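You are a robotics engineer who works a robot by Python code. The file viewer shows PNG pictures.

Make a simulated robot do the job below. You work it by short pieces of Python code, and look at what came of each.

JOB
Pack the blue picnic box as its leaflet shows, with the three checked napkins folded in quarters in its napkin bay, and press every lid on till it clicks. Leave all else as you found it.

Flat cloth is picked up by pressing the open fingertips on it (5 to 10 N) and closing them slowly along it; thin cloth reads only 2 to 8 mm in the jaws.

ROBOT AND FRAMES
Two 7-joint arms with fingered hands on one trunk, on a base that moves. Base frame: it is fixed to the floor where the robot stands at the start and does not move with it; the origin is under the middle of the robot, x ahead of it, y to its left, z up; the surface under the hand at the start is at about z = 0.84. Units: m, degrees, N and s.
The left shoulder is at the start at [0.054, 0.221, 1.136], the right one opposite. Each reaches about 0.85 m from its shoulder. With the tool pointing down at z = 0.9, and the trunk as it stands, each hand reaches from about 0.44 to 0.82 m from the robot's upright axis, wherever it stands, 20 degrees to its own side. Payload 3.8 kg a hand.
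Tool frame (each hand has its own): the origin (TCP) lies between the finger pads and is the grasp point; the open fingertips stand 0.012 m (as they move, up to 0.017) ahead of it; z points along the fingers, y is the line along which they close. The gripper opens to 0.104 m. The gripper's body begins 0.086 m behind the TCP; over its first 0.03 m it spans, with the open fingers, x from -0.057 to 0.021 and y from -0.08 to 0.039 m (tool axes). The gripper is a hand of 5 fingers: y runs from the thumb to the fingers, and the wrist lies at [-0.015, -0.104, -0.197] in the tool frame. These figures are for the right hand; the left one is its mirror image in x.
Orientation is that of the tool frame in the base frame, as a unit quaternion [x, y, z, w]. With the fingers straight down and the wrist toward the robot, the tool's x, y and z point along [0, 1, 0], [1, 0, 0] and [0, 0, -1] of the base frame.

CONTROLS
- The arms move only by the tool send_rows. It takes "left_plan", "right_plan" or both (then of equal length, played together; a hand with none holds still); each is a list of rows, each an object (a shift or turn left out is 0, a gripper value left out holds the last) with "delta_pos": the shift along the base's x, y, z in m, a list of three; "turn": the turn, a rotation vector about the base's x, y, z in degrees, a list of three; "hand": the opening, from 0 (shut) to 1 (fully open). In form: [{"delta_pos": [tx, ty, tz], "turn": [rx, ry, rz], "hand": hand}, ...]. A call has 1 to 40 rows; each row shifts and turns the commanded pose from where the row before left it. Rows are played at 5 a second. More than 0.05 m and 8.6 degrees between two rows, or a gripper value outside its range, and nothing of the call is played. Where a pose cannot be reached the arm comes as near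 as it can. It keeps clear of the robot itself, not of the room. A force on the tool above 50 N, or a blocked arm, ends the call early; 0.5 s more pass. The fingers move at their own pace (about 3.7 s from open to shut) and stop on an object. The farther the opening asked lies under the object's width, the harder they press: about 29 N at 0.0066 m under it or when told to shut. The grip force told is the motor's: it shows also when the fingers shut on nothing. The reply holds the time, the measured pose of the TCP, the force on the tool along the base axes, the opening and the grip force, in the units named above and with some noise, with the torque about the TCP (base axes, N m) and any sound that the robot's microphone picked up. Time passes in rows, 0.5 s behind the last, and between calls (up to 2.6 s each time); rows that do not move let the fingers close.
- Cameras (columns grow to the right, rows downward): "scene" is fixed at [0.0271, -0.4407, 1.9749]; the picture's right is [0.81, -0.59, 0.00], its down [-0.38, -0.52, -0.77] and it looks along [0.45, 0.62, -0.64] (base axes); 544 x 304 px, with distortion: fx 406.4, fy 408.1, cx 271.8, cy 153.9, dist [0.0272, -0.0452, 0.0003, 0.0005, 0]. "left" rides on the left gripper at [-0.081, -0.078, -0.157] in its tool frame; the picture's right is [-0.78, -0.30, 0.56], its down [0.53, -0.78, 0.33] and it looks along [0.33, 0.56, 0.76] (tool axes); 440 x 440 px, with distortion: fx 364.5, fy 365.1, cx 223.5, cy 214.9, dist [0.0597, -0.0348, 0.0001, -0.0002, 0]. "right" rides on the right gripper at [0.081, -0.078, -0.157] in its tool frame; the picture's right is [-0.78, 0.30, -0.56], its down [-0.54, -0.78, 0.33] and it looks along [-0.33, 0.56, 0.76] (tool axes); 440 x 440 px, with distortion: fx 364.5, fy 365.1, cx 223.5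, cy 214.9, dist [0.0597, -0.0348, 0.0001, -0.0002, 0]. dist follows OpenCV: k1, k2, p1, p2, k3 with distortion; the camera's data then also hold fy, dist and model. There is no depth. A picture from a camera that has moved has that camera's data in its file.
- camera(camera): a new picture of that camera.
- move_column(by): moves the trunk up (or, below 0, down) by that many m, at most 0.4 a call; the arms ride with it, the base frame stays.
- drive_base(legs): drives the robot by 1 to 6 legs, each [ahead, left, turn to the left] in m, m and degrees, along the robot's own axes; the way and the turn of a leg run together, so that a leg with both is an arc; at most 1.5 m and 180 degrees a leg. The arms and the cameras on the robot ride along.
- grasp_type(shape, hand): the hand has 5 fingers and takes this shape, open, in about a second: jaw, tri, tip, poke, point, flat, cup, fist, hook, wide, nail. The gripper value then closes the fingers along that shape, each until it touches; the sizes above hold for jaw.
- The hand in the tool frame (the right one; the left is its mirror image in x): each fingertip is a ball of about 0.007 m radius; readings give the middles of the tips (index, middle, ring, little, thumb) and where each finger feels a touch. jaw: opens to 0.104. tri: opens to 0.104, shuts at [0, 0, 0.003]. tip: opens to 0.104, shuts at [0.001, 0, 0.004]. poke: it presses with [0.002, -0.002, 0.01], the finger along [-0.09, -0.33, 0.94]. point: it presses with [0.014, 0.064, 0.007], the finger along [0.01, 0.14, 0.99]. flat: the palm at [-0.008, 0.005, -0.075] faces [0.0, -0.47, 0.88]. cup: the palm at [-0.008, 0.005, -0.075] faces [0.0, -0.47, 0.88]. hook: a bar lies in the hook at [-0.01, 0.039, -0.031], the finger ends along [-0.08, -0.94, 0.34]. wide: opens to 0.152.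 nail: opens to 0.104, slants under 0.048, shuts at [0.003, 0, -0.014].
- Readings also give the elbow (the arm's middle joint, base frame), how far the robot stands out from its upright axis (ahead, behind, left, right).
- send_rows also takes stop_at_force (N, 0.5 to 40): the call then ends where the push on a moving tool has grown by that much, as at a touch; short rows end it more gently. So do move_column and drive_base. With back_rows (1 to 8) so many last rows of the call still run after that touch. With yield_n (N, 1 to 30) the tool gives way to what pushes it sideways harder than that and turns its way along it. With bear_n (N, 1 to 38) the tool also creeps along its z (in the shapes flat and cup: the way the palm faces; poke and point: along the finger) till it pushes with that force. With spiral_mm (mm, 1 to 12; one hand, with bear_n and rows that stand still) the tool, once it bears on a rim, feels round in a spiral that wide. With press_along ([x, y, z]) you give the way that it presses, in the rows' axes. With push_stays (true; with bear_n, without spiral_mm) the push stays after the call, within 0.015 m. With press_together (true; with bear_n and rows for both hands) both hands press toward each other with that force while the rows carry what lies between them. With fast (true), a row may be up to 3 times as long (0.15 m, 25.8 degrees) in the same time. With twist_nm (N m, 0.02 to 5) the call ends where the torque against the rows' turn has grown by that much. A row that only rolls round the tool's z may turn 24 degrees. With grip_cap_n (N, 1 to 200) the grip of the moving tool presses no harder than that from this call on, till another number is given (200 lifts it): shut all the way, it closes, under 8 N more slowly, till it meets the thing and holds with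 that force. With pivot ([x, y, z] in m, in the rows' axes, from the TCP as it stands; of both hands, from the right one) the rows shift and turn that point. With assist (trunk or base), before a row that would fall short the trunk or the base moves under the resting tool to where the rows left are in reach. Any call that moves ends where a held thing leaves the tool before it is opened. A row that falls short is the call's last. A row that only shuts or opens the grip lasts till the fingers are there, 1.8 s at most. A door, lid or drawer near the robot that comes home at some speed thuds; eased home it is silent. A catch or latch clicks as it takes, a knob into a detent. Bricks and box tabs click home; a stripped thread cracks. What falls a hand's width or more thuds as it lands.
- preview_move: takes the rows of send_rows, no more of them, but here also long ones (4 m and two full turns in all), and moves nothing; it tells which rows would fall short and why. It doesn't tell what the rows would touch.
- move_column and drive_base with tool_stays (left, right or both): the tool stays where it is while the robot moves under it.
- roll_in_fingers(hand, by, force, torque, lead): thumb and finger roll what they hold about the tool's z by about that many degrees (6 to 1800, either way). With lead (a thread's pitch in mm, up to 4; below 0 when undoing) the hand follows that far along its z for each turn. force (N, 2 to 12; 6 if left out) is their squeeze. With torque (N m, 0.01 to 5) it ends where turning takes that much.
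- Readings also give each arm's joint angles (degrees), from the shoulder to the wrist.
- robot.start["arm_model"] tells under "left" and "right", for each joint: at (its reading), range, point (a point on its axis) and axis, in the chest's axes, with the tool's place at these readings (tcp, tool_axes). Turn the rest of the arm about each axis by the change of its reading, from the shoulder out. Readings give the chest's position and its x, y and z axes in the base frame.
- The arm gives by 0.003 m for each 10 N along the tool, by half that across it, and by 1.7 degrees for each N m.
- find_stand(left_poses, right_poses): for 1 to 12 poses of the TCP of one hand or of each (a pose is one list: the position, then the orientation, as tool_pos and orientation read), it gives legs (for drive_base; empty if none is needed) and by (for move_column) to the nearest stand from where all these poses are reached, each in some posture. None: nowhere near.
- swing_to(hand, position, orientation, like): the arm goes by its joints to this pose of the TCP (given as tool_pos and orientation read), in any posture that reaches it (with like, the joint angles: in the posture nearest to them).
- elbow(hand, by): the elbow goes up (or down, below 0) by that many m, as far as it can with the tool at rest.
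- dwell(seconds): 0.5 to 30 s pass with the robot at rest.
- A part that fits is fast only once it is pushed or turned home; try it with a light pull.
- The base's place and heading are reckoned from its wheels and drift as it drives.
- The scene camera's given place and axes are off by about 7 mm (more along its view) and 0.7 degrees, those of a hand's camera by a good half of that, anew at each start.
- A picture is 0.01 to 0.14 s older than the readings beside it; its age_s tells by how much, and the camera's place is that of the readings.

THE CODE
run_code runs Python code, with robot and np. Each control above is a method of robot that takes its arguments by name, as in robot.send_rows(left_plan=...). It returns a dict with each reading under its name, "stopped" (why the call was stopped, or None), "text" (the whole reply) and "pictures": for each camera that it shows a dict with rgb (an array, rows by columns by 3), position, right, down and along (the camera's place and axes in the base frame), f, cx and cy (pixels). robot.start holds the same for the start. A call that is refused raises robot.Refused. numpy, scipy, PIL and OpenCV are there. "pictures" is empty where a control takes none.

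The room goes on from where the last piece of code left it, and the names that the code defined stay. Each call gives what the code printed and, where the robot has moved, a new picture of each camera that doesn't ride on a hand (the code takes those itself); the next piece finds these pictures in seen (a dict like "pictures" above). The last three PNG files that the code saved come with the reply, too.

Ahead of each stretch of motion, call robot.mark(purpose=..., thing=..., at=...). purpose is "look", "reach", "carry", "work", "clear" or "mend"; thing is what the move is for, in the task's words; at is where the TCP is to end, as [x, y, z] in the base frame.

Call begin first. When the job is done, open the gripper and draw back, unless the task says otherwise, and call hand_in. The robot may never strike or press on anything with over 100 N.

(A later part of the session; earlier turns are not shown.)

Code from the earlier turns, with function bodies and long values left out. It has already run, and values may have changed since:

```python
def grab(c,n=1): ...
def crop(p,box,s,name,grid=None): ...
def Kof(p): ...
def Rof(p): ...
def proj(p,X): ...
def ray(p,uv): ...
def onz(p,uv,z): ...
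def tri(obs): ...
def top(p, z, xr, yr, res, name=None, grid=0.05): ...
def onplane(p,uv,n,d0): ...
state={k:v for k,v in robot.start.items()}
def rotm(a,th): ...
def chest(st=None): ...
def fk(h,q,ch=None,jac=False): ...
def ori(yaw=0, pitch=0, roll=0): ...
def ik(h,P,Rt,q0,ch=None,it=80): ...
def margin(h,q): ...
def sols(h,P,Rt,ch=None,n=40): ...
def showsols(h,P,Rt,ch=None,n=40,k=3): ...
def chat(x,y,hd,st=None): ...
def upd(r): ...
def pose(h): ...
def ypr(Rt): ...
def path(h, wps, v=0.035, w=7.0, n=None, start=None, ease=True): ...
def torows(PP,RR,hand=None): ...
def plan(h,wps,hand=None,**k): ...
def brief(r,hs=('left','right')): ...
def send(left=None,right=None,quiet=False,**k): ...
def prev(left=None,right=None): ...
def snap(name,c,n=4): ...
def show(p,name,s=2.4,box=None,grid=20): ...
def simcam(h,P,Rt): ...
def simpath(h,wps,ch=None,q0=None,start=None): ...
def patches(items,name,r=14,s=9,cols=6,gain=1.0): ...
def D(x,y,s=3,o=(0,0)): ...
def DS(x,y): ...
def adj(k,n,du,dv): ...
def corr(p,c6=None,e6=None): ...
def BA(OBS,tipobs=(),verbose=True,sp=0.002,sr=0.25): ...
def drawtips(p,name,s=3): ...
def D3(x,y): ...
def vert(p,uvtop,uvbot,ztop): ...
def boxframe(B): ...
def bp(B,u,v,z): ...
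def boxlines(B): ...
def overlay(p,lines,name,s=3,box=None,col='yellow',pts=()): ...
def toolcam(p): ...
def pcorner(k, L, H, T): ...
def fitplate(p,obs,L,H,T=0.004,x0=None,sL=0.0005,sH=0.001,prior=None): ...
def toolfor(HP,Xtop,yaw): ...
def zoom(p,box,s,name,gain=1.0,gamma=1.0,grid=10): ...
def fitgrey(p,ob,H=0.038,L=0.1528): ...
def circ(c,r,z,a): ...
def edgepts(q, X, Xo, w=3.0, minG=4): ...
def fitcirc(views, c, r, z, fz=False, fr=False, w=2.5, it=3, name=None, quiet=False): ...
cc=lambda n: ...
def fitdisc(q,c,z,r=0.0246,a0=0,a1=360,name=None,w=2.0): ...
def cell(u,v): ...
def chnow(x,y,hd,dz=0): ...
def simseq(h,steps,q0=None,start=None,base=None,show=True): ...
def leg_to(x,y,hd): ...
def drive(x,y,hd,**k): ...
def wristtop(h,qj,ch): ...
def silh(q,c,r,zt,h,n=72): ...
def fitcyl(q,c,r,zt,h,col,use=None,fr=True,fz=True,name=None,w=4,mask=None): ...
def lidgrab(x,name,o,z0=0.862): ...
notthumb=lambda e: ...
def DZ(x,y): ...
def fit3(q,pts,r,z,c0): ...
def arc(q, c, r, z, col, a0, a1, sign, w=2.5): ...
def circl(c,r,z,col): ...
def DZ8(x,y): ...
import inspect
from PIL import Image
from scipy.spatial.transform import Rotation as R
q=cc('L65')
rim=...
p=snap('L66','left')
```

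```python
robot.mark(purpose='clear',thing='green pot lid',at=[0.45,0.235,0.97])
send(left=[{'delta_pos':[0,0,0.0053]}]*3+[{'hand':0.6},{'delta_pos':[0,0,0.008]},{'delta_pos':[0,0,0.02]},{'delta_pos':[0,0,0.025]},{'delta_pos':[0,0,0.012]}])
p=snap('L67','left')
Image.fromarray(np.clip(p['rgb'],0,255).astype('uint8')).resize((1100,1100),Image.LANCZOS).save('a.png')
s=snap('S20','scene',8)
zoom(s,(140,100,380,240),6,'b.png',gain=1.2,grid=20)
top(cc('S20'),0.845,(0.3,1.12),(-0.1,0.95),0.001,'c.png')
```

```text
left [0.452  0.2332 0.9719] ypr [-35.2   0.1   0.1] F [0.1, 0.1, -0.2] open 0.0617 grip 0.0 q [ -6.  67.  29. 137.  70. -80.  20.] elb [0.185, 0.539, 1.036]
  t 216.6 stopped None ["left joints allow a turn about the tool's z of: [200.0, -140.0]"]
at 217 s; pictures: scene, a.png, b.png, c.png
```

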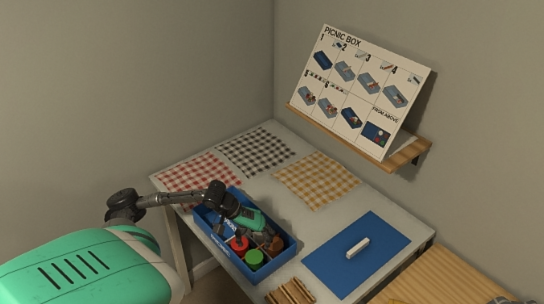

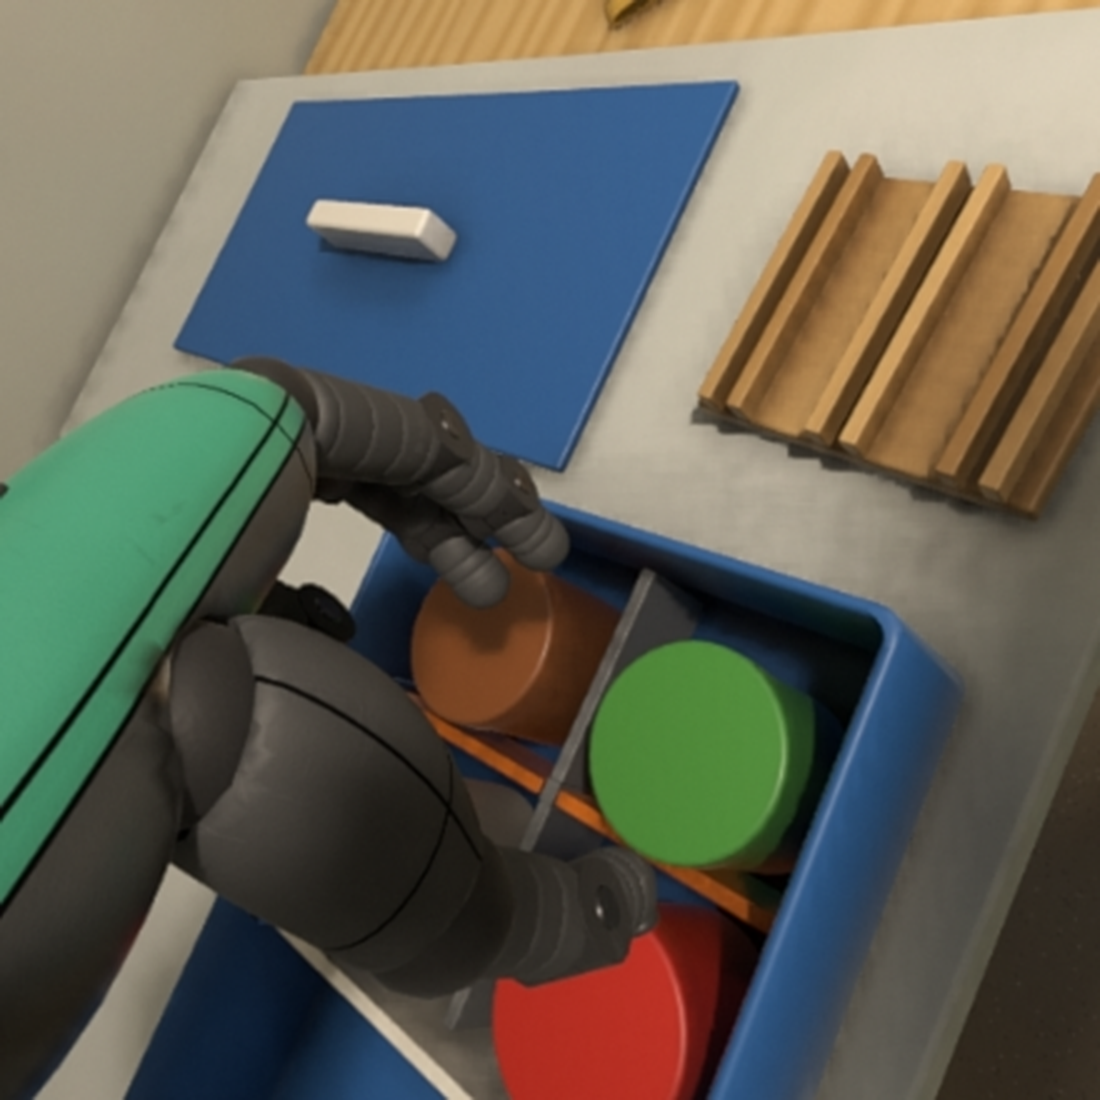

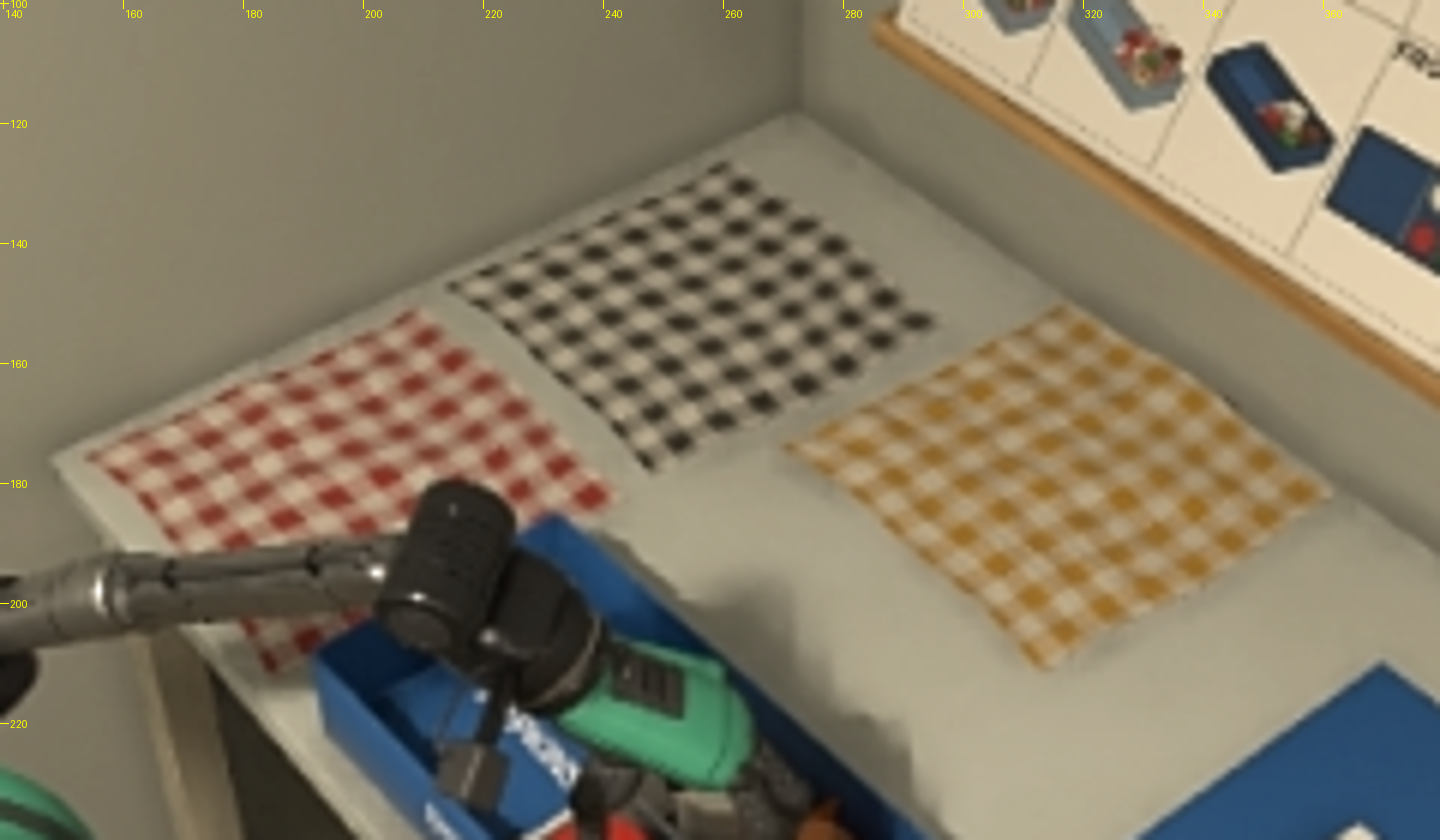

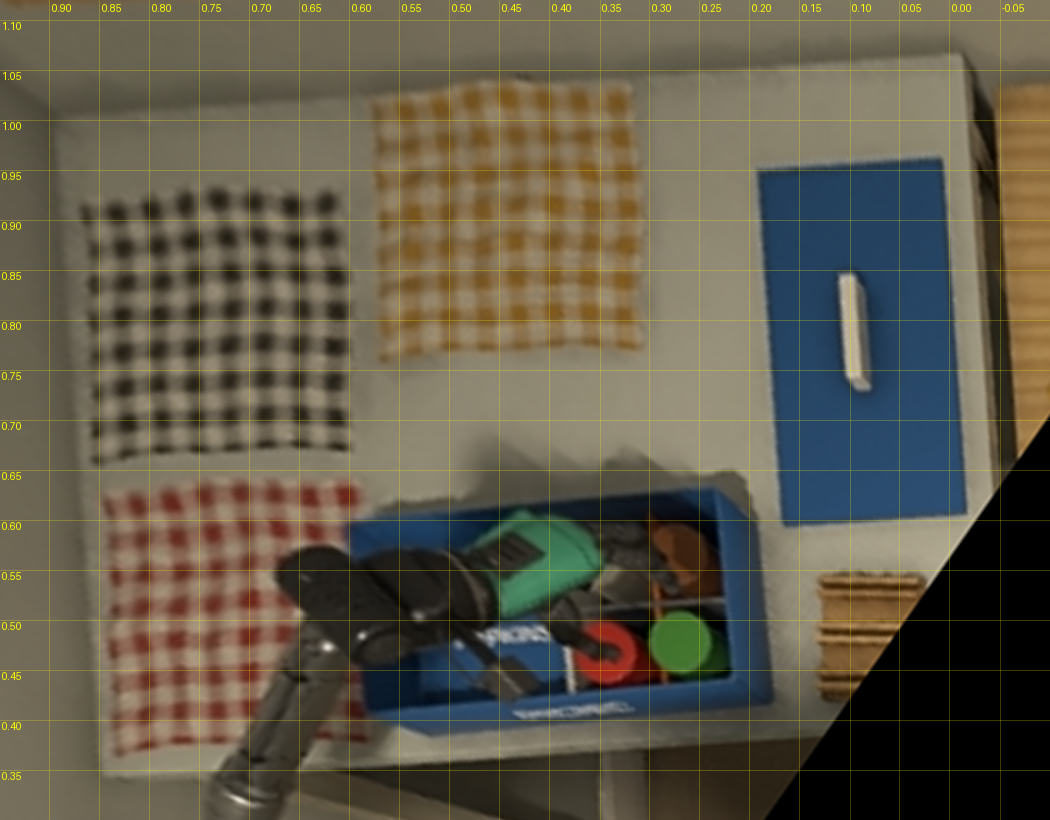

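```python
def w2r(P,b):
    c,s=np.cos(np.radians(b[2])),np.sin(np.radians(b[2])); d=np.array(P[:2])-np.array(b[:2])
    return np.array([c*d[0]+s*d[1],-s*d[0]+c*d[1],P[2]])
def r2w(P,b):
    c,s=np.cos(np.radians(b[2])),np.sin(np.radians(b[2]))
    return np.array([b[0]+c*P[0]-s*P[1],b[1]+s*P[0]+c*P[1],P[2]])
A=np.array
b0=state['robot x, y, heading']
for b in ([0.05,0.24,55],[0.05,0.26,45],[0.03,0.28,55]):
    print('=====',b)
    for h,x,y in (('left',0.406,0.709),('right',0.624,0.715)):
        Ph=A([x,y-0.04,1.0]); P0=r2w(w2r(Ph,b),b0); y0=92-b[2]+b0[2]
        print(h)
        st=[('go',[(P0,ori(y0))]),('ride',b),('go',[(A([x,y,0.857]),ori(92))]),('go',[(A([x,y+0.06,1.0]),ori(92))]),('go',[(A([x,0.63,0.87]),ori(92))])]
        if h=='left': st+=[('go',[(A([0.45,0.66,0.95]),ori(50)),(A([0.515,0.68,0.857]),ori(2))]),('go',[(A([0.515,0.68,1.06]),ori(2)),(A([0.55,0.446,1.06]),ori(2))]),('go',[(A([0.45,0.446,0.88]),ori(2))])]
        simseq(h,st)
```

```text
===== [0.05, 0.24, 55]
left
go [ 0.477 -0.138  1.   ] yaw [17. -0.  0.] q [-66. 147.  84. 110.  67. -85. 112.] m 0 err 0.112 elb [0.38 0.32 1.2 ] wr [ 0.377 -0.005  1.195]
ride [0.325 0.692 1.002] yaw [ 84.  -4. -14.] q [-66. 147.  84. 110.  67. -85. 112.] m 0 err 0 elb [-0.07  0.7   1.2 ] wr [0.251 0.608 1.195]
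go [0.406 0.709 0.857] yaw [92. -0.  0.] q [-66. 147.  65. 108.  60. -67. 118.] m 0 err 0.1245 elb [-0.07  0.7   1.19] wr [0.24  0.645 1.084]
go [0.406 0.769 1.   ] yaw [92. -0.  0.] q [-66. 147.  81.  98.  65. -80. 102.] m 0 err 0.1245 elb [-0.07  0.7   1.2 ] wr [0.263 0.677 1.192]
go [0.406 0.63  0.87 ] yaw [92. -0.  0.] q [-66. 147.  68. 116.  61. -72. 124.] m 0 err 0.1367 elb [-0.07  0.7   1.19] wr [0.231 0.595 1.099]
go [0.515 0.68  0.857] yaw [ 2. -0.  0.] q [-66. 147.  61. 100.  79. -20.  26.] m 0 err 0.1476 elb [-0.07  0.7   1.19] wr [0.241 0.693 1.073]
go [0.55  0.446 1.06 ] yaw [ 2. -0.  0.] q [-66. 147.  87. 116.  80. -35.  41.] m 0 err 0.1937 elb [-0.07  0.7   1.2 ] wr [0.239 0.574 1.207]
go [0.45  0.446 0.88 ] yaw [ 2. -0.  0.] q [-66. 147.  68. 126.  54. -32.  62.] m 0 err 0.1937 elb [-0.07  0.7   1.19] wr [0.206 0.547 1.089]
right
go [ 0.541 -0.347  1.   ] yaw [17. -0.  0.] q [ 106.   48.  -92.   80.  -95.   55. -172.] m 0 err 0.0599 elb [ 0.09 -0.39  1.16] wr [ 0.411 -0.351  1.19 ]
ride [0.612 0.662 0.998] yaw [80.  3. -4.] q [ 106.   48.  -92.   80.  -95.   55. -172.] m 0 err 0 elb [0.55 0.22 1.16] wr [0.593 0.548 1.19 ]
go [0.624 0.715 0.857] yaw [92. -0.  0.] q [ 108.   37. -120.   69.  -87.   30. -172.] m 0 err 0.0692 elb [0.53 0.27 1.16] wr [0.607 0.576 1.058]
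go [0.624 0.775 1.   ] yaw [92. -0.  0.] q [ 108.   32.  -99.   60.  -92.   49. -172.] m 0 err 0.0869 elb [0.52 0.3  1.18] wr [0.594 0.619 1.186]
go [0.624 0.63  0.87 ] yaw [92. -0.  0.] q [ 112.   53. -119.   86.  -93.   34. -172.] m 0 err 0.085 elb [0.55 0.19 1.17] wr [0.611 0.503 1.071]
===== [0.05, 0.26, 45]
left
go [ 0.491 -0.055  1.   ] yaw [27. -0.  0.] q [-66. 147.  84. 108.  70. -97. 117.] m 0 err 0.0632 elb [0.38 0.32 1.2 ] wr [ 0.388 -0.005  1.199]
ride [0.363 0.688 1.   ] yaw [87. -3. -8.] q [-66. 147.  84. 108.  70. -97. 117.] m 0 err 0 elb [0.02 0.73 1.2 ] wr [0.317 0.598 1.199]
go [0.406 0.709 0.857] yaw [92. -0.  0.] q [-66. 147.  63. 106.  64. -77. 124.] m 0 err 0.0719 elb [0.02 0.73 1.19] wr [0.309 0.638 1.077]
go [0.406 0.769 1.   ] yaw [92. -0.  0.] q [-66. 147.  81.  94.  67. -93. 106.] m 0 err 0.0719 elb [0.02 0.73 1.2 ] wr [0.34  0.674 1.197]
go [0.406 0.63  0.87 ] yaw [92. -0.  0.] q [-66. 147.  67. 115.  65. -81. 130.] m 0 err 0.0912 elb [0.02 0.73 1.19] wr [0.292 0.585 1.094]
go [0.515 0.68  0.857] yaw [ 2. -0.  0.] q [-66. 147.  59.  96.  80. -24.  31.] m 0 err 0.0912 elb [0.01 0.73 1.19] wr [0.318 0.701 1.065]
go [0.55  0.446 1.06 ] yaw [ 2. -0.  0.] q [-66. 147.  88. 115.  74. -45.  50.] m 0 err 0.1452 elb [0.02 0.73 1.2 ] wr [0.296 0.559 1.214]
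go [0.45  0.446 0.88 ] yaw [ 2. -0.  0.] q [-66. 147.  67. 125.  53. -39.  69.] m 0 err 0.1452 elb [0.02 0.73 1.19] wr [0.259 0.539 1.087]
right
go [ 0.59 -0.25  1.  ] yaw [27. -0.  0.] q [ 112.   36. -102.   75.  -89.   49. -172.] m 0 err 0.0704 elb [ 0.13 -0.36  1.19] wr [ 0.453 -0.279  1.189]
ride [0.619 0.654 1.   ] yaw [78.  4. -5.] q [ 112.   36. -102.   75.  -89.   49. -172.] m 0 err 0 elb [0.53 0.22 1.19] wr [0.592 0.538 1.189]
go [0.624 0.715 0.857] yaw [92. -0.  0.] q [ 107.   26. -120.   64.  -86.   29. -172.] m 0 err 0.0921 elb [0.51 0.26 1.16] wr [0.607 0.563 1.06 ]
go [0.624 0.775 1.   ] yaw [92. -0.  0.] q [ 114.   17. -112.   57.  -81.   40. -172.] m 0 err 0.1026 elb [0.49 0.3  1.2 ] wr [0.567 0.618 1.178]
go [0.624 0.63  0.87 ] yaw [92. -0.  0.] q [ 106.   42. -112.   82.  -95.   35. -172.] m 0 err 0.0974 elb [0.53 0.19 1.16] wr [0.605 0.498 1.07 ]
===== [0.03, 0.28, 55]
left
go [ 0.444 -0.168  1.   ] yaw [17. -0.  0.] q [-66. 147.  85. 114.  68. -84. 116.] m 0 err 0.1357 elb [0.38 0.32 1.2 ] wr [ 0.356 -0.005  1.195]
ride [0.309 0.703 1.002] yaw [ 82.  -5. -17.] q [-66. 147.  85. 114.  68. -84. 116.] m 0 err 0 elb [-0.09  0.74  1.2 ] wr [0.225 0.628 1.195]
go [0.406 0.709 0.857] yaw [92. -0.  0.] q [-66. 147.  66. 111.  60. -67. 121.] m 0 err 0.1457 elb [-0.09  0.74  1.19] wr [0.217 0.664 1.089]
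go [0.406 0.769 1.   ] yaw [92. -0.  0.] q [-66. 147.  82. 102.  65. -80. 106.] m 0 err 0.1457 elb [-0.09  0.74  1.2 ] wr [0.24  0.691 1.192]
go [0.406 0.63  0.87 ] yaw [92. -0.  0.] q [-66. 147.  69. 119.  62. -71. 127.] m 0 err 0.1617 elb [-0.09  0.74  1.19] wr [0.206 0.618 1.102]
go [0.515 0.68  0.857] yaw [ 2. -0.  0.] q [-66. 147.  63. 105.  65. -22.  42.] m 0 err 0.1674 elb [-0.09  0.74  1.19] wr [0.22  0.701 1.079]
go [0.55  0.446 1.06 ] yaw [ 2. -0.  0.] q [-66. 147.  87. 122.  66. -36.  57.] m 0 err 0.2243 elb [-0.09  0.74  1.2 ] wr [0.203 0.58  1.199]
go [0.45  0.446 0.88 ] yaw [ 2. -0.  0.] q [-66. 147.  68. 130.  44. -33.  73.] m 0 err 0.2243 elb [-0.09  0.74  1.19] wr [0.174 0.565 1.091]
right
go [ 0.508 -0.377  1.   ] yaw [17. -0.  0.] q [ 117.   54. -107.   86.  -89.   50. -172.] m 0 err 0.0627 elb [ 0.05 -0.4   1.19] wr [ 0.379 -0.372  1.189]
ride [0.608 0.665 0.997] yaw [80.  3. -5.] q [ 117.   54. -107.   86.  -89.   50. -172.] m 0 err 0 elb [0.53 0.23 1.19] wr [0.585 0.553 1.189]
go [0.624 0.715 0.857] yaw [92. -0.  0.] q [ 110.   43. -123.   75.  -89.   29. -172.] m 0 err 0.0613 elb [0.52 0.28 1.17] wr [0.594 0.584 1.054]
go [0.624 0.775 1.   ] yaw [92. -0.  0.] q [ 115.   39. -108.   66.  -87.   46. -172.] m 0 err 0.0898 elb [0.51 0.3  1.19] wr [0.596 0.621 1.189]
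go [0.624 0.63  0.87 ] yaw [92. -0.  0.] q [ 119.   59. -127.   92.  -94.   31. -172.] m 0 err 0.0898 elb [0.53 0.2  1.18] wr [0.601 0.505 1.07 ]
at 217 s; pictures: none, as the robot has not moved
```

```python
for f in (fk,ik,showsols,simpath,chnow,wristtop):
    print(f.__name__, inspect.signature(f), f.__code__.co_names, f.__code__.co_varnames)
am=robot.start['arm_model']
for h in ('left','right'):
    print(h,am[h])
print(state['left_joint angles'],state['right_joint angles'],state['chest position'],state['chest axes'])
```

```text
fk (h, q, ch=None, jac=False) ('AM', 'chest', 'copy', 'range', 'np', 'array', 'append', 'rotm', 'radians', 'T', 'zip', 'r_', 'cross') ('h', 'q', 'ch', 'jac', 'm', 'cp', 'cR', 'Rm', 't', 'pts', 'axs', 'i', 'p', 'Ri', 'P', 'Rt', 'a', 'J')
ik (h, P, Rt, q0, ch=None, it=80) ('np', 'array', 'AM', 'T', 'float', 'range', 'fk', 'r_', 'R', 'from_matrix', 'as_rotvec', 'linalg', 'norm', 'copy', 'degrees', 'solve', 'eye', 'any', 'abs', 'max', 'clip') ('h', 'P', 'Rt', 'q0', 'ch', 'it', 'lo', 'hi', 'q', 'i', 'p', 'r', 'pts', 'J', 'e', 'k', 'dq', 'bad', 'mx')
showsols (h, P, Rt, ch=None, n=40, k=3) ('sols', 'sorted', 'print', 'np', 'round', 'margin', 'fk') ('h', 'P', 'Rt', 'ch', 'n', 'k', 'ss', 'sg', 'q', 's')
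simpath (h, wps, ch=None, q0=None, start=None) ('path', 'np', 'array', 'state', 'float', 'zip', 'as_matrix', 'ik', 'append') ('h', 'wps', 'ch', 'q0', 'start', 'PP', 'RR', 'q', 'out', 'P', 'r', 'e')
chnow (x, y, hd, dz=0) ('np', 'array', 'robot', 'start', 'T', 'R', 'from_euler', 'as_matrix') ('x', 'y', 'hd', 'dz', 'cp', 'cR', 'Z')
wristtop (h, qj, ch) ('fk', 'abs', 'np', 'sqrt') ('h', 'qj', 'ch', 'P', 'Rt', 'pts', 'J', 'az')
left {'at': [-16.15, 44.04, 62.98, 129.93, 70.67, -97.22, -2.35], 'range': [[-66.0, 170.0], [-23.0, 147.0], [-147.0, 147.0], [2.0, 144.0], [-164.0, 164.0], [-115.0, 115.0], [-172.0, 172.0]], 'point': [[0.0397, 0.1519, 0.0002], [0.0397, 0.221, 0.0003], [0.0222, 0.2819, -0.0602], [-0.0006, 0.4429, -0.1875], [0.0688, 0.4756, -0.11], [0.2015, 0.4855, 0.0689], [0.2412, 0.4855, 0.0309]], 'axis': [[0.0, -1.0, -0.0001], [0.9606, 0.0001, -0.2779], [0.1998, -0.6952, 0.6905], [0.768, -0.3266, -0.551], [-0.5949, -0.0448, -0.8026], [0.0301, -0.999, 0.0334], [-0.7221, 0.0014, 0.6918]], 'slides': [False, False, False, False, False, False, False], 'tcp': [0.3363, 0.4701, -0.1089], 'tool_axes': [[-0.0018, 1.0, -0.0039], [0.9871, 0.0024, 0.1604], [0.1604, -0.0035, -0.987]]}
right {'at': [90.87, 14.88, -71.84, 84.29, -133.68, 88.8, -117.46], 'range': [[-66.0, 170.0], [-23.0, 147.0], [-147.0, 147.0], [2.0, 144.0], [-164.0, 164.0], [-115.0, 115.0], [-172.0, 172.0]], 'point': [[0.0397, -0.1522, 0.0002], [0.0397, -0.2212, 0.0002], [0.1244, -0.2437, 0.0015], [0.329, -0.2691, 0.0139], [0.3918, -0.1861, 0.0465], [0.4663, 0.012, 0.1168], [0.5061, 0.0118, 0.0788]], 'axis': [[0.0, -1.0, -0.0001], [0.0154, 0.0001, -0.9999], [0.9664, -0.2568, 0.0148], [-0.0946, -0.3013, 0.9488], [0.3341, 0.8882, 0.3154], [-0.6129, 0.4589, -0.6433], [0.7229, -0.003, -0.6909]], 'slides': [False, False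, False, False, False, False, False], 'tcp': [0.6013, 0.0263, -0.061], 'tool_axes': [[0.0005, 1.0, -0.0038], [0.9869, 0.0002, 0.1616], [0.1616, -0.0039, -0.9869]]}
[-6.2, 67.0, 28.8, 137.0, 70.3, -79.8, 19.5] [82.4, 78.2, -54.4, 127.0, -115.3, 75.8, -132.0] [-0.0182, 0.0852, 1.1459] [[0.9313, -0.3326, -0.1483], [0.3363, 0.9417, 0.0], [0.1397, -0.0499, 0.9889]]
at 217 s; pictures: none, as the robot has not moved
```

```python
rng=np.random.default_rng(0)
LO=np.array([r_[0] for r_ in am['left']['range']]);HI=np.array([r_[1] for r_ in am['left']['range']])
print(fk('left',state['left_joint angles'],jac=True)[2])
t=ik('left',*pose('left'),A(state['left_joint angles'])); print(t)
def allsol(h,P,Rt,ch,n=120):
    out=[]
    for i in range(n):
        q0=LO+(HI-LO)*rng.uniform(0.08,0.92,7)
        qq,e=ik(h,P,Rt,q0,ch)[:2]
        if np.max(np.abs(e))<1e-3:
            pts=fk(h,qq,ch,jac=True)[2]
            out.append((qq,float(min((qq-LO).min(),(HI-qq).min())),np.array(pts[3])))
    return out
def listsol(h,P,Rt,ch,n=120,mm=12):
    ss=[s_ for s_ in allsol(h,P,Rt,ch,n) if s_[1]>mm]
    for sg in (-1,1):
        t=sorted([s_ for s_ in ss if np.sign(s_[0][5])==sg],key=lambda s_:s_[2][2])
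        last=None
        for qq,m,el in t:
            if last is None or np.abs(qq-last).max()>18:
                print('  ',h,np.round(qq),'m',round(m),'elb',np.round(el,2)); last=qq
b=[0.05,0.26,48]
ch=chnow(*b)
listsol('left',A([0.406,0.709,0.857]),ori(92),ch)
listsol('right',A([0.624,0.715,0.857]),ori(92),ch)
```

```text
[[0.0699 0.215  1.1402]
 [0.0931 0.2801 1.1403]
 [0.1121 0.359  1.1072]
 [0.1848 0.5386 1.036 ]
 [0.2628 0.4742 1.0767]
 [0.3747 0.3051 1.1696]
 [0.4019 0.2862 1.1258]]
(array([ -6.2969,  66.8775,  28.8241, 136.9545,  70.2582, -79.7717,  19.3741]), np.float64(3.700357648502929e-06))
   left [  84.   15.  -85.   83.   40. -103.  108.] m 12 elb [0.08 0.69 1.06]
   left [  99.   14. -103.   83.   58.  -93.  117.] m 22 elb [0.09 0.69 1.13]
   left [  92.   15.  -95.   83. -130.   98.  -67.] m 17 elb [0.08 0.7  1.1 ]
   left [ 119.    3. -130.   83.  -97.   74.  -56.] m 17 elb [0.11 0.66 1.22]
   right [ 71.  -1.  -1.  38.  25. -73. -44.] m 22 elb [0.43 0.36 1.03]
   right [ 72.   6. -20.  38.  43. -69. -39.] m 29 elb [0.45 0.35 1.03]
   right [ 74. -11.  28.  37.  -1. -75. -54.] m 12 elb [0.4  0.39 1.04]
   right [ 74.   9. -30.  37.  52. -67. -37.] m 32 elb [0.46 0.34 1.04]
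   right [ 78.  14. -48.  37.  68. -62. -34.] m 35 elb [0.47 0.33 1.05]
   right [ 86.  18. -74.  37.  92. -55. -32.] m 35 elb [0.49 0.32 1.08]
   right [ 93.  18. -95.  38. 112. -49. -34.] m 36 elb [0.49 0.32 1.1 ]
   right [  71.    0.   -5.   37. -150.   72.  137.] m 14 elb [0.43 0.36 1.03]
   right [  74.    8.  -28.   38. -129.   67.  143.] m 29 elb [0.46 0.34 1.04]
   right [  79.   14.  -50.   37. -110.   61.  147.] m 25 elb [0.47 0.33 1.05]
   right [ 85.  18. -73.  38. -90.  55. 148.] m 24 elb [0.48 0.32 1.08]
   right [  97.   18. -107.   37.  -56.   46.  144.] m 28 elb [0.49 0.33 1.12]
   right [ 102.   15. -125.   37.  -35.   42.  139.] m 22 elb [0.48 0.34 1.14]
at 217 s; pictures: none, as the robot has not moved
```

```python
b=[0.09,0.30,48]
def seqL(via,relyaw):
    x,y=0.406,0.709
    st=[('go',[(r2w(v_,b0),ori(ry+b0[2])) for v_,ry in zip(via,relyaw)]),('ride',b),('go',[(A([x,y,0.96]),ori(92)),(A([x,y,0.857]),ori(92))]),('go',[(A([x,y+0.06,1.0]),ori(92))]),('go',[(A([x,0.63,0.87]),ori(92))])]
    st+=[('go',[(A([0.45,0.66,0.95]),ori(50)),(A([0.515,0.68,0.857]),ori(2))]),('go',[(A([0.515,0.68,1.06]),ori(2)),(A([0.55,0.446,1.06]),ori(2))]),('go',[(A([0.45,0.446,0.88]),ori(2))])]
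    simseq('left',st)
print(w2r(pose('left')[0],b0), w2r([0.406,0.709,1],b), w2r([0.624,0.715,1],b))
seqL([A([0.6,0.2,1.0])],[10])
print()
seqL([A([0.68,0.2,1.0])],[20])
print()
seqL([A([0.6,0.25,0.98]),A([0.6,0.1,0.98])],[0,30])
```

```text
[0.4072 0.2961 0.9719] [0.5154 0.0388 1.    ] [ 0.6657 -0.1192  1.    ]
go [0.601 0.078 1.   ] yaw [-10.  -0.   0.] q [-33. 145.  36. 101.  89. -48.  71.] m 2 err 0.0001 elb [0.32 0.36 1.31] wr [0.501 0.11  1.197]
ride [0.343 0.88  1.   ] yaw [58.  0. -0.] q [-33. 145.  36. 101.  89. -48.  71.] m 2 err 0 elb [-0.03  0.73  1.31] wr [0.275 0.799 1.197]
go [0.406 0.709 0.857] yaw [92. -0.  0.] q [-66. 147.  64. 114.  63. -80. 128.] m 0 err 0.0713 elb [0.03 0.77 1.19] wr [0.313 0.646 1.078]
go [0.406 0.769 1.   ] yaw [92. -0.  0.] q [-66. 147.  83. 103.  68. -97. 111.] m 0 err 0.0713 elb [0.03 0.77 1.2 ] wr [0.348 0.677 1.198]
go [0.406 0.63  0.87 ] yaw [92. -0.  0.] q [-66. 147.  69. 123.  65. -84. 135.] m 0 err 0.0957 elb [0.03 0.77 1.19] wr [0.293 0.597 1.096]
go [0.515 0.68  0.857] yaw [ 2. -0.  0.] q [-66. 147.  60. 103.  72. -27.  39.] m 0 err 0.0957 elb [0.03 0.77 1.19] wr [0.328 0.71  1.064]
go [0.55  0.446 1.06 ] yaw [ 2. -0.  0.] q [-66. 147.  90. 122.  73. -45.  55.] m 0 err 0.1519 elb [0.03 0.77 1.2 ] wr [0.298 0.576 1.213]
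go [0.45  0.446 0.88 ] yaw [ 2. -0.  0.] q [-66. 147.  68. 132.  49. -41.  74.] m 0 err 0.1519 elb [0.03 0.77 1.19] wr [0.258 0.557 1.088]

go [0.677 0.051 1.   ] yaw [ 0. -0.  0.] q [-60. 147.  67.  76.  76. -67.  67.] m 0 err 0.0001 elb [0.37 0.33 1.22] wr [0.572 0.065 1.197]
ride [0.396 0.939 1.   ] yaw [68.  0. -0.] q [-60. 147.  67.  76.  76. -67.  67.] m 0 err 0 elb [0.03 0.77 1.22] wr [0.343 0.848 1.197]
go [0.406 0.709 0.857] yaw [92. -0.  0.] q [-66. 147.  64. 114.  63. -80. 128.] m 0 err 0.0713 elb [0.03 0.77 1.19] wr [0.313 0.646 1.078]
go [0.406 0.769 1.   ] yaw [92. -0.  0.] q [-66. 147.  83. 103.  68. -97. 111.] m 0 err 0.0713 elb [0.03 0.77 1.2 ] wr [0.348 0.677 1.198]
go [0.406 0.63  0.87 ] yaw [92. -0.  0.] q [-66. 147.  69. 123.  65. -84. 135.] m 0 err 0.0957 elb [0.03 0.77 1.19] wr [0.293 0.597 1.096]
go [0.515 0.68  0.857] yaw [ 2. -0.  0.] q [-66. 147.  60. 103.  72. -27.  39.] m 0 err 0.0957 elb [0.03 0.77 1.19] wr [0.328 0.71  1.064]
go [0.55  0.446 1.06 ] yaw [ 2. -0.  0.] q [-66. 147.  90. 122.  73. -45.  55.] m 0 err 0.1519 elb [0.03 0.77 1.2 ] wr [0.298 0.576 1.213]
go [0.45  0.446 0.88 ] yaw [ 2. -0.  0.] q [-66. 147.  68. 132.  49. -41.  74.] m 0 err 0.1519 elb [0.03 0.77 1.19] wr [0.258 0.557 1.088]

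go [ 0.568 -0.016  0.98 ] yaw [10. -0.  0.] q [-66. 147.  78.  97.  65. -85.  95.] m 0 err 0.0188 elb [0.38 0.32 1.2 ] wr [0.457 0.004 1.177]
ride [0.403 0.815 0.981] yaw [77.  0. -3.] q [-66. 147.  78.  97.  65. -85.  95.] m 0 err 0 elb [0.03 0.77 1.2 ] wr [0.356 0.718 1.177]
go [0.406 0.709 0.857] yaw [92. -0.  0.] q [-66. 147.  64. 114.  63. -80. 128.] m 0 err 0.0713 elb [0.03 0.77 1.19] wr [0.313 0.646 1.078]
go [0.406 0.769 1.   ] yaw [92. -0.  0.] q [-66. 147.  83. 103.  68. -97. 111.] m 0 err 0.0713 elb [0.03 0.77 1.2 ] wr [0.348 0.677 1.198]
go [0.406 0.63  0.87 ] yaw [92. -0.  0.] q [-66. 147.  69. 123.  65. -84. 135.] m 0 err 0.0957 elb [0.03 0.77 1.19] wr [0.293 0.597 1.096]
go [0.515 0.68  0.857] yaw [ 2. -0.  0.] q [-66. 147.  60. 103.  72. -27.  39.] m 0 err 0.0957 elb [0.03 0.77 1.19] wr [0.328 0.71  1.064]
go [0.55  0.446 1.06 ] yaw [ 2. -0.  0.] q [-66. 147.  90. 122.  73. -45.  55.] m 0 err 0.1519 elb [0.03 0.77 1.2 ] wr [0.298 0.576 1.213]
go [0.45  0.446 0.88 ] yaw [ 2. -0.  0.] q [-66. 147.  68. 132.  49. -41.  74.] m 0 err 0.1519 elb [0.03 0.77 1.19] wr [0.258 0.557 1.088]
at 217 s; pictures: none, as the robot has not moved
```

```python
chb0=chnow(*b0)
print(chb0[0],state['chest position'])
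PL0=r2w([0.50,0.07,1.01],b0); PR0=r2w([0.64,-0.13,1.02],b0); Y0=44+b0[2]
print(PL0,PR0,Y0)
listsol('left',PL0,ori(Y0),None)
listsol('right',PR0,ori(Y0),None)
def jsw(h,q1,q0=None,ch=None,n=9):
    q0=A(state[h+'_joint angles']) if q0 is None else A(q0)
    for t in np.linspace(0,1,n):
        qq=q0+(A(q1)-q0)*t
        P_,Rt,pts,J=fk(h,qq,ch,jac=True)
        print('  ',np.round(P_,3),'z',np.round(Rt[:,2],2),'elb',np.round(pts[3],2),'wr',np.round(pts[5],2))
```

```text
[-0.0137  0.0868  1.1416] [-0.0182, 0.0852, 1.1459]
[ 0.4636 -0.011   1.01  ] [ 0.5284 -0.2464  1.02  ] 24.4
   left [ 123.   25. -105.  105.   79. -100.  120.] m 15 elb [0.37 0.29 1.25]
   left [ 121.   25. -103.  105. -103.  101.  -61.] m 14 elb [0.37 0.29 1.24]
   right [  68.    6.   -9.   75.   35. -100.  -25.] m 15 elb [ 0.18 -0.25  1.02]
   right [ 74.  23. -32.  75.  59. -88. -14.] m 27 elb [ 0.16 -0.32  1.05]
   right [ 85.  33. -54.  75.  76. -77.  -9.] m 38 elb [ 0.14 -0.35  1.1 ]
   right [ 98.  38. -76.  75.  91. -66.  -8.] m 49 elb [ 0.12 -0.37  1.15]
   right [ 116.   38. -104.   75.  110.  -54.  -11.] m 43 elb [ 0.12 -0.36  1.21]
   right [ 128.   33. -125.   75.  129.  -45.  -17.] m 22 elb [ 0.12 -0.35  1.25]
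   right [  69.   11.  -16.   75. -138.   97.  159.] m 13 elb [ 0.18 -0.27  1.02]
   right [ 133.   30. -133.   75.  -42.   42.  159.] m 13 elb [ 0.12 -0.33  1.27]
at 217 s; pictures: none, as the robot has not moved
```

```python
def marg(qq): return float(min((qq-LO).min(),(HI-qq).min()))
def runseq(h,q0,wps,ch,step=0.03):
    qq=A(q0,float); m=marg(qq); emax=0; els=[]; qs=[]
    P_,Rt=fk(h,qq,ch)[:2]
    for (P1,R1) in wps:
        rv=R.from_matrix(R1@Rt.T).as_rotvec()
        n=int(max(1,np.ceil(np.linalg.norm(P1-P_)/step),np.ceil(np.degrees(np.linalg.norm(rv))/8)))
        for i in range(1,n+1):
            qq,e=ik(h,P_+(P1-P_)*i/n,R.from_rotvec(rv*i/n).as_matrix()@Rt,qq,ch,it=25)[:2]
            m=min(m,marg(qq)); emax=max(emax,float(e)); els.append(fk(h,qq,ch,jac=True)[2][3])
        qs.append(qq.copy()); P_,Rt=P1,R1
    return m,emax,A(els),qs
def best(h,wps,ch,sg=-1,n=50):
    res=[]
    ss=[s_ for s_ in allsol(h,*wps[0],ch,n) if s_[1]>8 and np.sign(s_[0][5])==sg]
    ss=sorted(ss,key=lambda s_:s_[2][2]); keep=[]
    for s_ in ss:
        if not keep or np.abs(s_[0]-keep[-1][0]).max()>10: keep.append(s_)
    for s_ in keep:
        m,e,els,qs=runseq(h,s_[0],wps[1:],ch)
        res.append((m if e<2e-3 else -e*1000,s_[0],els,qs))
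    return sorted(res,key=lambda r_:-r_[0])
WL=[(A([0.406,0.66,1.0]),ori(85)),(A([0.406,0.709,0.857]),ori(92)),(A([0.406,0.77,1.0]),ori(92)),(A([0.406,0.63,0.87]),ori(92)),(A([0.45,0.66,0.95]),ori(50)),(A([0.515,0.68,0.857]),ori(2)),(A([0.515,0.68,1.06]),ori(2)),(A([0.55,0.446,1.06]),ori(2)),(A([0.45,0.446,0.88]),ori(2))]
WR=[(A([0.624,0.66,1.0]),ori(85)),(A([0.624,0.715,0.857]),ori(92)),(A([0.624,0.77,1.0]),ori(92)),(A([0.624,0.63,0.87]),ori(92)),(A([0.75,0.45,1.02]),ori(70))]
for bb in ([0.09,0.30,48],[0.10,0.26,60],[0.14,0.22,62],[0.05,0.24,60],[0.12,0.28,55]):
    ch=chnow(*bb); print('==',bb)
    for h,W in (('left',WL),('right',WR)):
        res=best(h,W,ch)
        if res:
            m,q0_,els,qs=res[0]; print(h,round(m),np.round(q0_),'elb y max',els[:,1].max().round(2),'z',els[:,2].min().round(2),els[:,2].max().round(2))
```

```text
== [0.09, 0.3, 48]
right 39 [ 80.  40. -52.  85.  73. -76.  -1.] elb y max 0.37 z 1.03 1.11
== [0.1, 0.26, 60]
left 10 [ 119.    6. -100.   93.   75.  -94.  110.] elb y max 0.68 z 1.12 1.25
right 41 [ 92.  59. -71.  91.  82. -66.   7.] elb y max 0.35 z 1.07 1.15
== [0.14, 0.22, 62]
left 18 [ 122.   13. -104.   97.   76.  -89.  106.] elb y max 0.65 z 1.12 1.26
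right 36 [109.  56. -94.  91.  87. -59.  15.] elb y max 0.34 z 1.11 1.17
== [0.05, 0.24, 60]
left 0 [112.  -2. -94.  76.  67. -96. 101.] elb y max 0.64 z 1.09 1.21
right 25 [100.  54. -82.  76.  91. -62.  -3.] elb y max 0.38 z 1.09 1.16
== [0.12, 0.28, 55]
left 11 [ 113.   15.  -93.  104.   71. -104.  115.] elb y max 0.73 z 1.12 1.25
right 38 [ 117.   55. -103.   94.   94.  -54.   10.] elb y max 0.34 z 1.13 1.18
at 217 s; pictures: none, as the robot has not moved
```

```python
bR=[0.14,0.22,62]
PL0=r2w(w2r([0.406,0.66,1.01],bR),b0); PR0=r2w(w2r([0.628,0.655,1.01],bR),b0); Y0=85-bR[2]+b0[2]
print(PL0,PR0,Y0)
qL=ik('left',PL0,ori(Y0),A([122,13,-104,97,76,-89,106.]))[0]; qR=ik('right',PR0,ori(Y0),A([95,50,-75,91,80,-68,8.]))[0]
print(np.round(qL),np.round(qR))
print('L');jsw('left',qL);print('R');jsw('right',qR)
def arcpts(a,c,n=20):
    th=np.radians(c[2]-a[2]); d=w2r([c[0],c[1],0],a)[:2]
    V=lambda t: np.array([[np.sin(t),-(1-np.cos(t))],[1-np.cos(t),np.sin(t)]])/t if abs(t)>1e-6 else np.eye(2)
    u=np.linalg.solve(V(th),d)
    return [list(r2w(list(V(th*s_)@u*s_)+[0],a)[:2])+[a[2]+np.degrees(th*s_)] for s_ in np.linspace(0,1,n)]
def baseclear(a,c,pts=((0.43,0.0),(0.43,-0.03),(0.47,0.0),(0.38,0.81),(0.41,0.81),(0.45,-0.08))):
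    out=[]
    for pt in pts:
        dm=9
        for bb in arcpts(a,c):
            x,y,_=w2r([pt[0],pt[1],0],bb); dx=max(x-0.215,-0.32-x,0); dy=max(abs(y)-0.26,0); dm=min(dm,np.hypot(dx,dy))
        out.append(round(dm,3))
    wall=min(0.865+0.065*(r2w([x,y,0],bb)[0]-0.355)-r2w([x,y,0],bb)[1] for bb in arcpts(a,c) for x in(0.215,-0.32) for y in(0.26,-0.26))
    return out,round(wall,3)
print(baseclear(b0,bR))
```

```text
[ 0.4432 -0.1081  1.01  ] [ 0.4707 -0.3284  1.01  ] 3.3999999999999986
[ 122.   13. -104.   97.   76.  -89.  105.] [ 95.  54. -74.  91.  80. -67.  13.]
L
   [0.452 0.233 0.973] z [ 0.  0. -1.] elb [0.18 0.54 1.04] wr [0.37 0.31 1.17]
   [0.456 0.184 0.965] z [-0.15 -0.22 -0.96] elb [0.21 0.51 1.  ] wr [0.4  0.29 1.15]
   [0.452 0.116 0.97 ] z [-0.29 -0.37 -0.88] elb [0.25 0.47 0.98] wr [0.42 0.25 1.15]
   [0.437 0.041 0.985] z [-0.41 -0.42 -0.81] elb [0.29 0.43 0.98] wr [0.43 0.19 1.16]
   [ 0.41  -0.029  1.001] z [-0.5  -0.38 -0.78] elb [0.33 0.38 1.01] wr [0.43 0.11 1.17]
   [ 0.382 -0.082  1.007] z [-0.52 -0.3  -0.8 ] elb [0.37 0.33 1.05] wr [0.4  0.04 1.19]
   [ 0.368 -0.115  1.001] z [-0.44 -0.19 -0.88] elb [0.38 0.29 1.11] wr [ 0.37 -0.03  1.21]
   [ 0.387 -0.123  0.994] z [-0.27 -0.09 -0.96] elb [0.38 0.25 1.18] wr [ 0.34 -0.07  1.21]
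   [ 0.443 -0.108  1.01 ] z [-0. -0. -1.] elb [0.36 0.23 1.25] wr [ 0.34 -0.1   1.21]
R
   [ 0.348 -0.333  1.062] z [ 0.16 -0.06 -0.99] elb [-0.07 -0.43  1.13] wr [ 0.21 -0.3   1.24]
   [ 0.379 -0.223  1.091] z [ 0.22  0.6  -0.77] elb [-0.06 -0.43  1.13] wr [ 0.23 -0.31  1.24]
   [ 0.403 -0.163  1.178] z [ 0.26  0.95 -0.15] elb [-0.04 -0.43  1.13] wr [ 0.25 -0.32  1.23]
   [ 0.438 -0.183  1.272] z [0.39 0.77 0.51] elb [-0.02 -0.43  1.13] wr [ 0.27 -0.33  1.23]
   [ 0.484 -0.262  1.315] z [0.59 0.18 0.78] elb [-0.01 -0.43  1.13] wr [ 0.29 -0.33  1.23]
   [ 0.527 -0.352  1.28 ] z [ 0.75 -0.43  0.5 ] elb [ 0.01 -0.42  1.13] wr [ 0.31 -0.34  1.22]
   [ 0.545 -0.403  1.186] z [ 0.71 -0.68 -0.15] elb [ 0.02 -0.42  1.13] wr [ 0.33 -0.34  1.22]
   [ 0.525 -0.39   1.079] z [ 0.43 -0.48 -0.77] elb [ 0.04 -0.41  1.13] wr [ 0.35 -0.35  1.21]
   [ 0.471 -0.328  1.01 ] z [-0. -0. -1.] elb [ 0.05 -0.41  1.14] wr [ 0.37 -0.35  1.21]
([np.float64(0.027), np.float64(0.044), np.float64(0.061), np.float64(0.406), np.float64(0.424), np.float64(0.085)], np.float64(0.311))
at 217 s; pictures: none, as the robot has not moved
```

```python
for bb in ([0.125,0.235,62],[0.13,0.24,62],[0.12,0.23,62]): print(bb,baseclear(b0,bb))
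bR=[0.125,0.235,62]
PL0=r2w(w2r([0.406,0.66,1.01],bR),b0); PR0=r2w(w2r([0.632,0.655,1.01],bR),b0); Y0=85-bR[2]+b0[2]
qL=ik('left',PL0,ori(Y0),A([124,13,-106,97,76,-89,106.]))[0]; qR=ik('right',PR0,ori(Y0),A([95,50,-75,91,80,-68,8.]))[0]
print(np.round(qL),np.round(qR))
def swing(h,P_,Rt,like):
    r=robot.swing_to(hand=h,position=[float(x) for x in P_],orientation=[float(x) for x in R.from_matrix(Rt).as_quat()],like=[float(x) for x in like])
    upd(r); brief(r,[h]); return r
robot.mark(purpose='reach',thing='red checked napkin',at=[0.624,0.715,0.857])
swing('right',PR0,ori(Y0),qR)
robot.mark(purpose='reach',thing='red checked napkin',at=[0.406,0.709,0.857])
swing('left',PL0,ori(Y0),qL)
```

```text
[0.125, 0.235, 62] ([np.float64(0.036), np.float64(0.053), np.float64(0.074), np.float64(0.4), np.float64(0.418), np.float64(0.096)], np.float64(0.295))
[0.13, 0.24, 62] ([np.float64(0.034), np.float64(0.05), np.float64(0.071), np.float64(0.395), np.float64(0.414), np.float64(0.095)], np.float64(0.29))
[0.12, 0.23, 62] ([np.float64(0.039), np.float64(0.056), np.float64(0.076), np.float64(0.404), np.float64(0.422), np.float64(0.098)], np.float64(0.299))
[ 123.    9. -104.   95.   78.  -89.  107.] [ 94.  57. -73.  91.  81. -67.  10.]
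right [ 0.4594 -0.3494  1.0096] ypr [ 3.3  0.1 -0.1] F [-0.3, -0.3, -0.3] open 0.1039 grip 0.1 q [ 91.  57. -69.  91.  80. -68.  10.] elb [0.039, -0.4141, 1.1258]
  t 222.0 stopped None []
left [ 0.4309 -0.1258  1.0101] ypr [ 3.6 -0.  -0.2] F [-0.2, 0.3, -0.1] open 0.0617 grip 0.1 q [ 120.   10. -101.   95.   76.  -92.  106.] elb [0.3581, 0.2089, 1.2439]
  t 226.4 stopped None []
at 226 s; pictures: scene
```

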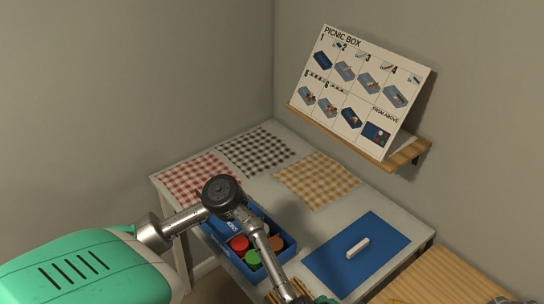

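```python
def leg(a,c):
    th=np.radians(c[2]-a[2]); d=w2r([c[0],c[1],0],a)[:2]
    V=np.array([[np.sin(th),-(1-np.cos(th))],[1-np.cos(th),np.sin(th)]])/th if abs(th)>1e-6 else np.eye(2)
    u=np.linalg.solve(V,d); return [float(u[0]),float(u[1]),float(np.degrees(th))]
def drives(wps,**k):
    a=list(state['robot x, y, heading']); legs=[]
    for c in wps: legs.append(leg(a,c)); a=c
    r=robot.drive_base(legs=legs,**k); upd(r); print(legs,'->',state['robot x, y, heading'],state['chest position']); brief(r,['left','right']); return r
b0=state['robot x, y, heading']
mid=[0.01,0.19,20]
print(baseclear(b0,mid),baseclear(mid,bR))
robot.mark(purpose='reach',thing='red checked napkin',at=[0.406,0.709,0.857])
drives([mid,bR])
pl=snap('L70','left'); pr=snap('R70','right'); s=snap('S21','scene',8)
Image.fromarray(np.clip(np.hstack([pl['rgb'],pr['rgb']]),0,255).astype('uint8')).resize((1760,880),Image.LANCZOS).save('a.png')
```

```text
([np.float64(0.13), np.float64(0.138), np.float64(0.17), np.float64(0.397), np.float64(0.417), np.float64(0.176)], np.float64(0.342)) ([np.float64(0.105), np.float64(0.125), np.float64(0.136), np.float64(0.397), np.float64(0.417), np.float64(0.174)], np.float64(0.295))
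[[0.0420785557639931, 0.10105604121220067, 39.6], [0.11895986294687923, -0.042428443539940415, 42.0]] -> [0.1229, 0.2347, 64.5] [0.1301, 0.2478, 1.1455]
left [0.3868 0.6718 1.01  ] ypr [87.5  0.  -0.2] F [-0.3, 0.0, 0.4] open 0.0617 grip 0.0 q [ 120.   10. -101.   95.   75.  -92.  106.] elb [0.0461, 0.636, 1.244]
right [0.6126 0.6763 1.0104] ypr [87.4  0.2 -0.2] F [0.2, -0.5, -0.4] open 0.1039 grip 0.1 q [ 91.  57. -69.  91.  79. -68.  10.] elb [0.6321, 0.253, 1.126]
  t 230.7 stopped None []
at 231 s; pictures: scene, a.png
```

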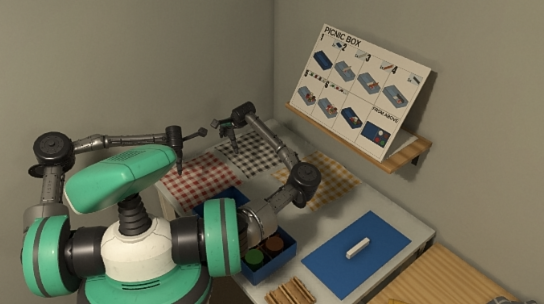

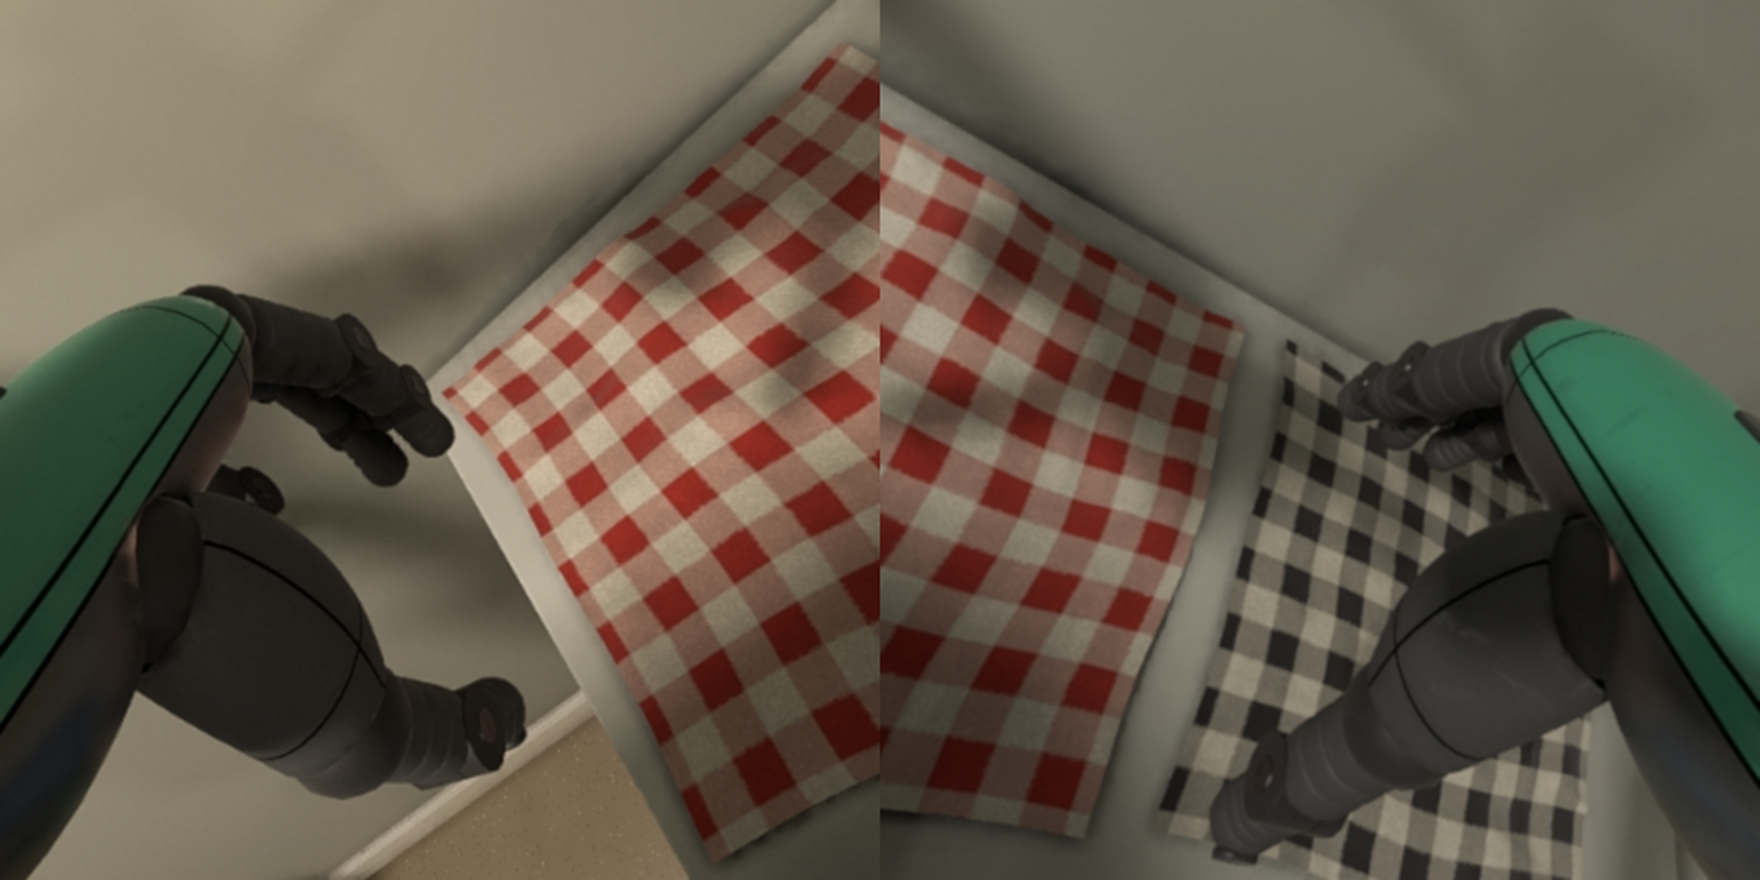

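```python
top(cc('L70'),0.847,(0.33,0.72),(0.53,0.92),0.0004,'a.png',grid=0.02)
top(cc('R70'),0.847,(0.33,0.99),(0.53,0.92),0.0005,'b.png',grid=0.02)
d2=lambda x,y:((x+0.5)/2-0.5,(y+0.5)/2-0.5)
for z in (0.845,0.85):
    print(z,onz(cc('L70'),[d2(443,392),d2(716,862),d2(840,42)],z).round(4))
    print(onz(cc('R70'),[d2(1244-880,325),d2(1086-880,838),d2(1288-880,341),d2(1157-880,832)],z).round(4))
```

```text
0.845 [[0.3447 0.85   0.845 ]
 [0.3672 0.5897 0.845 ]
 [0.6083 0.8716 0.845 ]]
[[0.6081 0.8664 0.845 ]
 [0.6328 0.6073 0.845 ]
 [0.6365 0.8748 0.845 ]
 [0.6603 0.6167 0.845 ]]
0.85 [[0.3467 0.8459 0.85  ]
 [0.3688 0.5897 0.85  ]
 [0.6061 0.8672 0.85  ]]
[[0.6068 0.8623 0.85  ]
 [0.6311 0.6072 0.85  ]
 [0.6348 0.8706 0.85  ]
 [0.6582 0.6164 0.85  ]]
at 231 s; pictures: a.png, b.png
```

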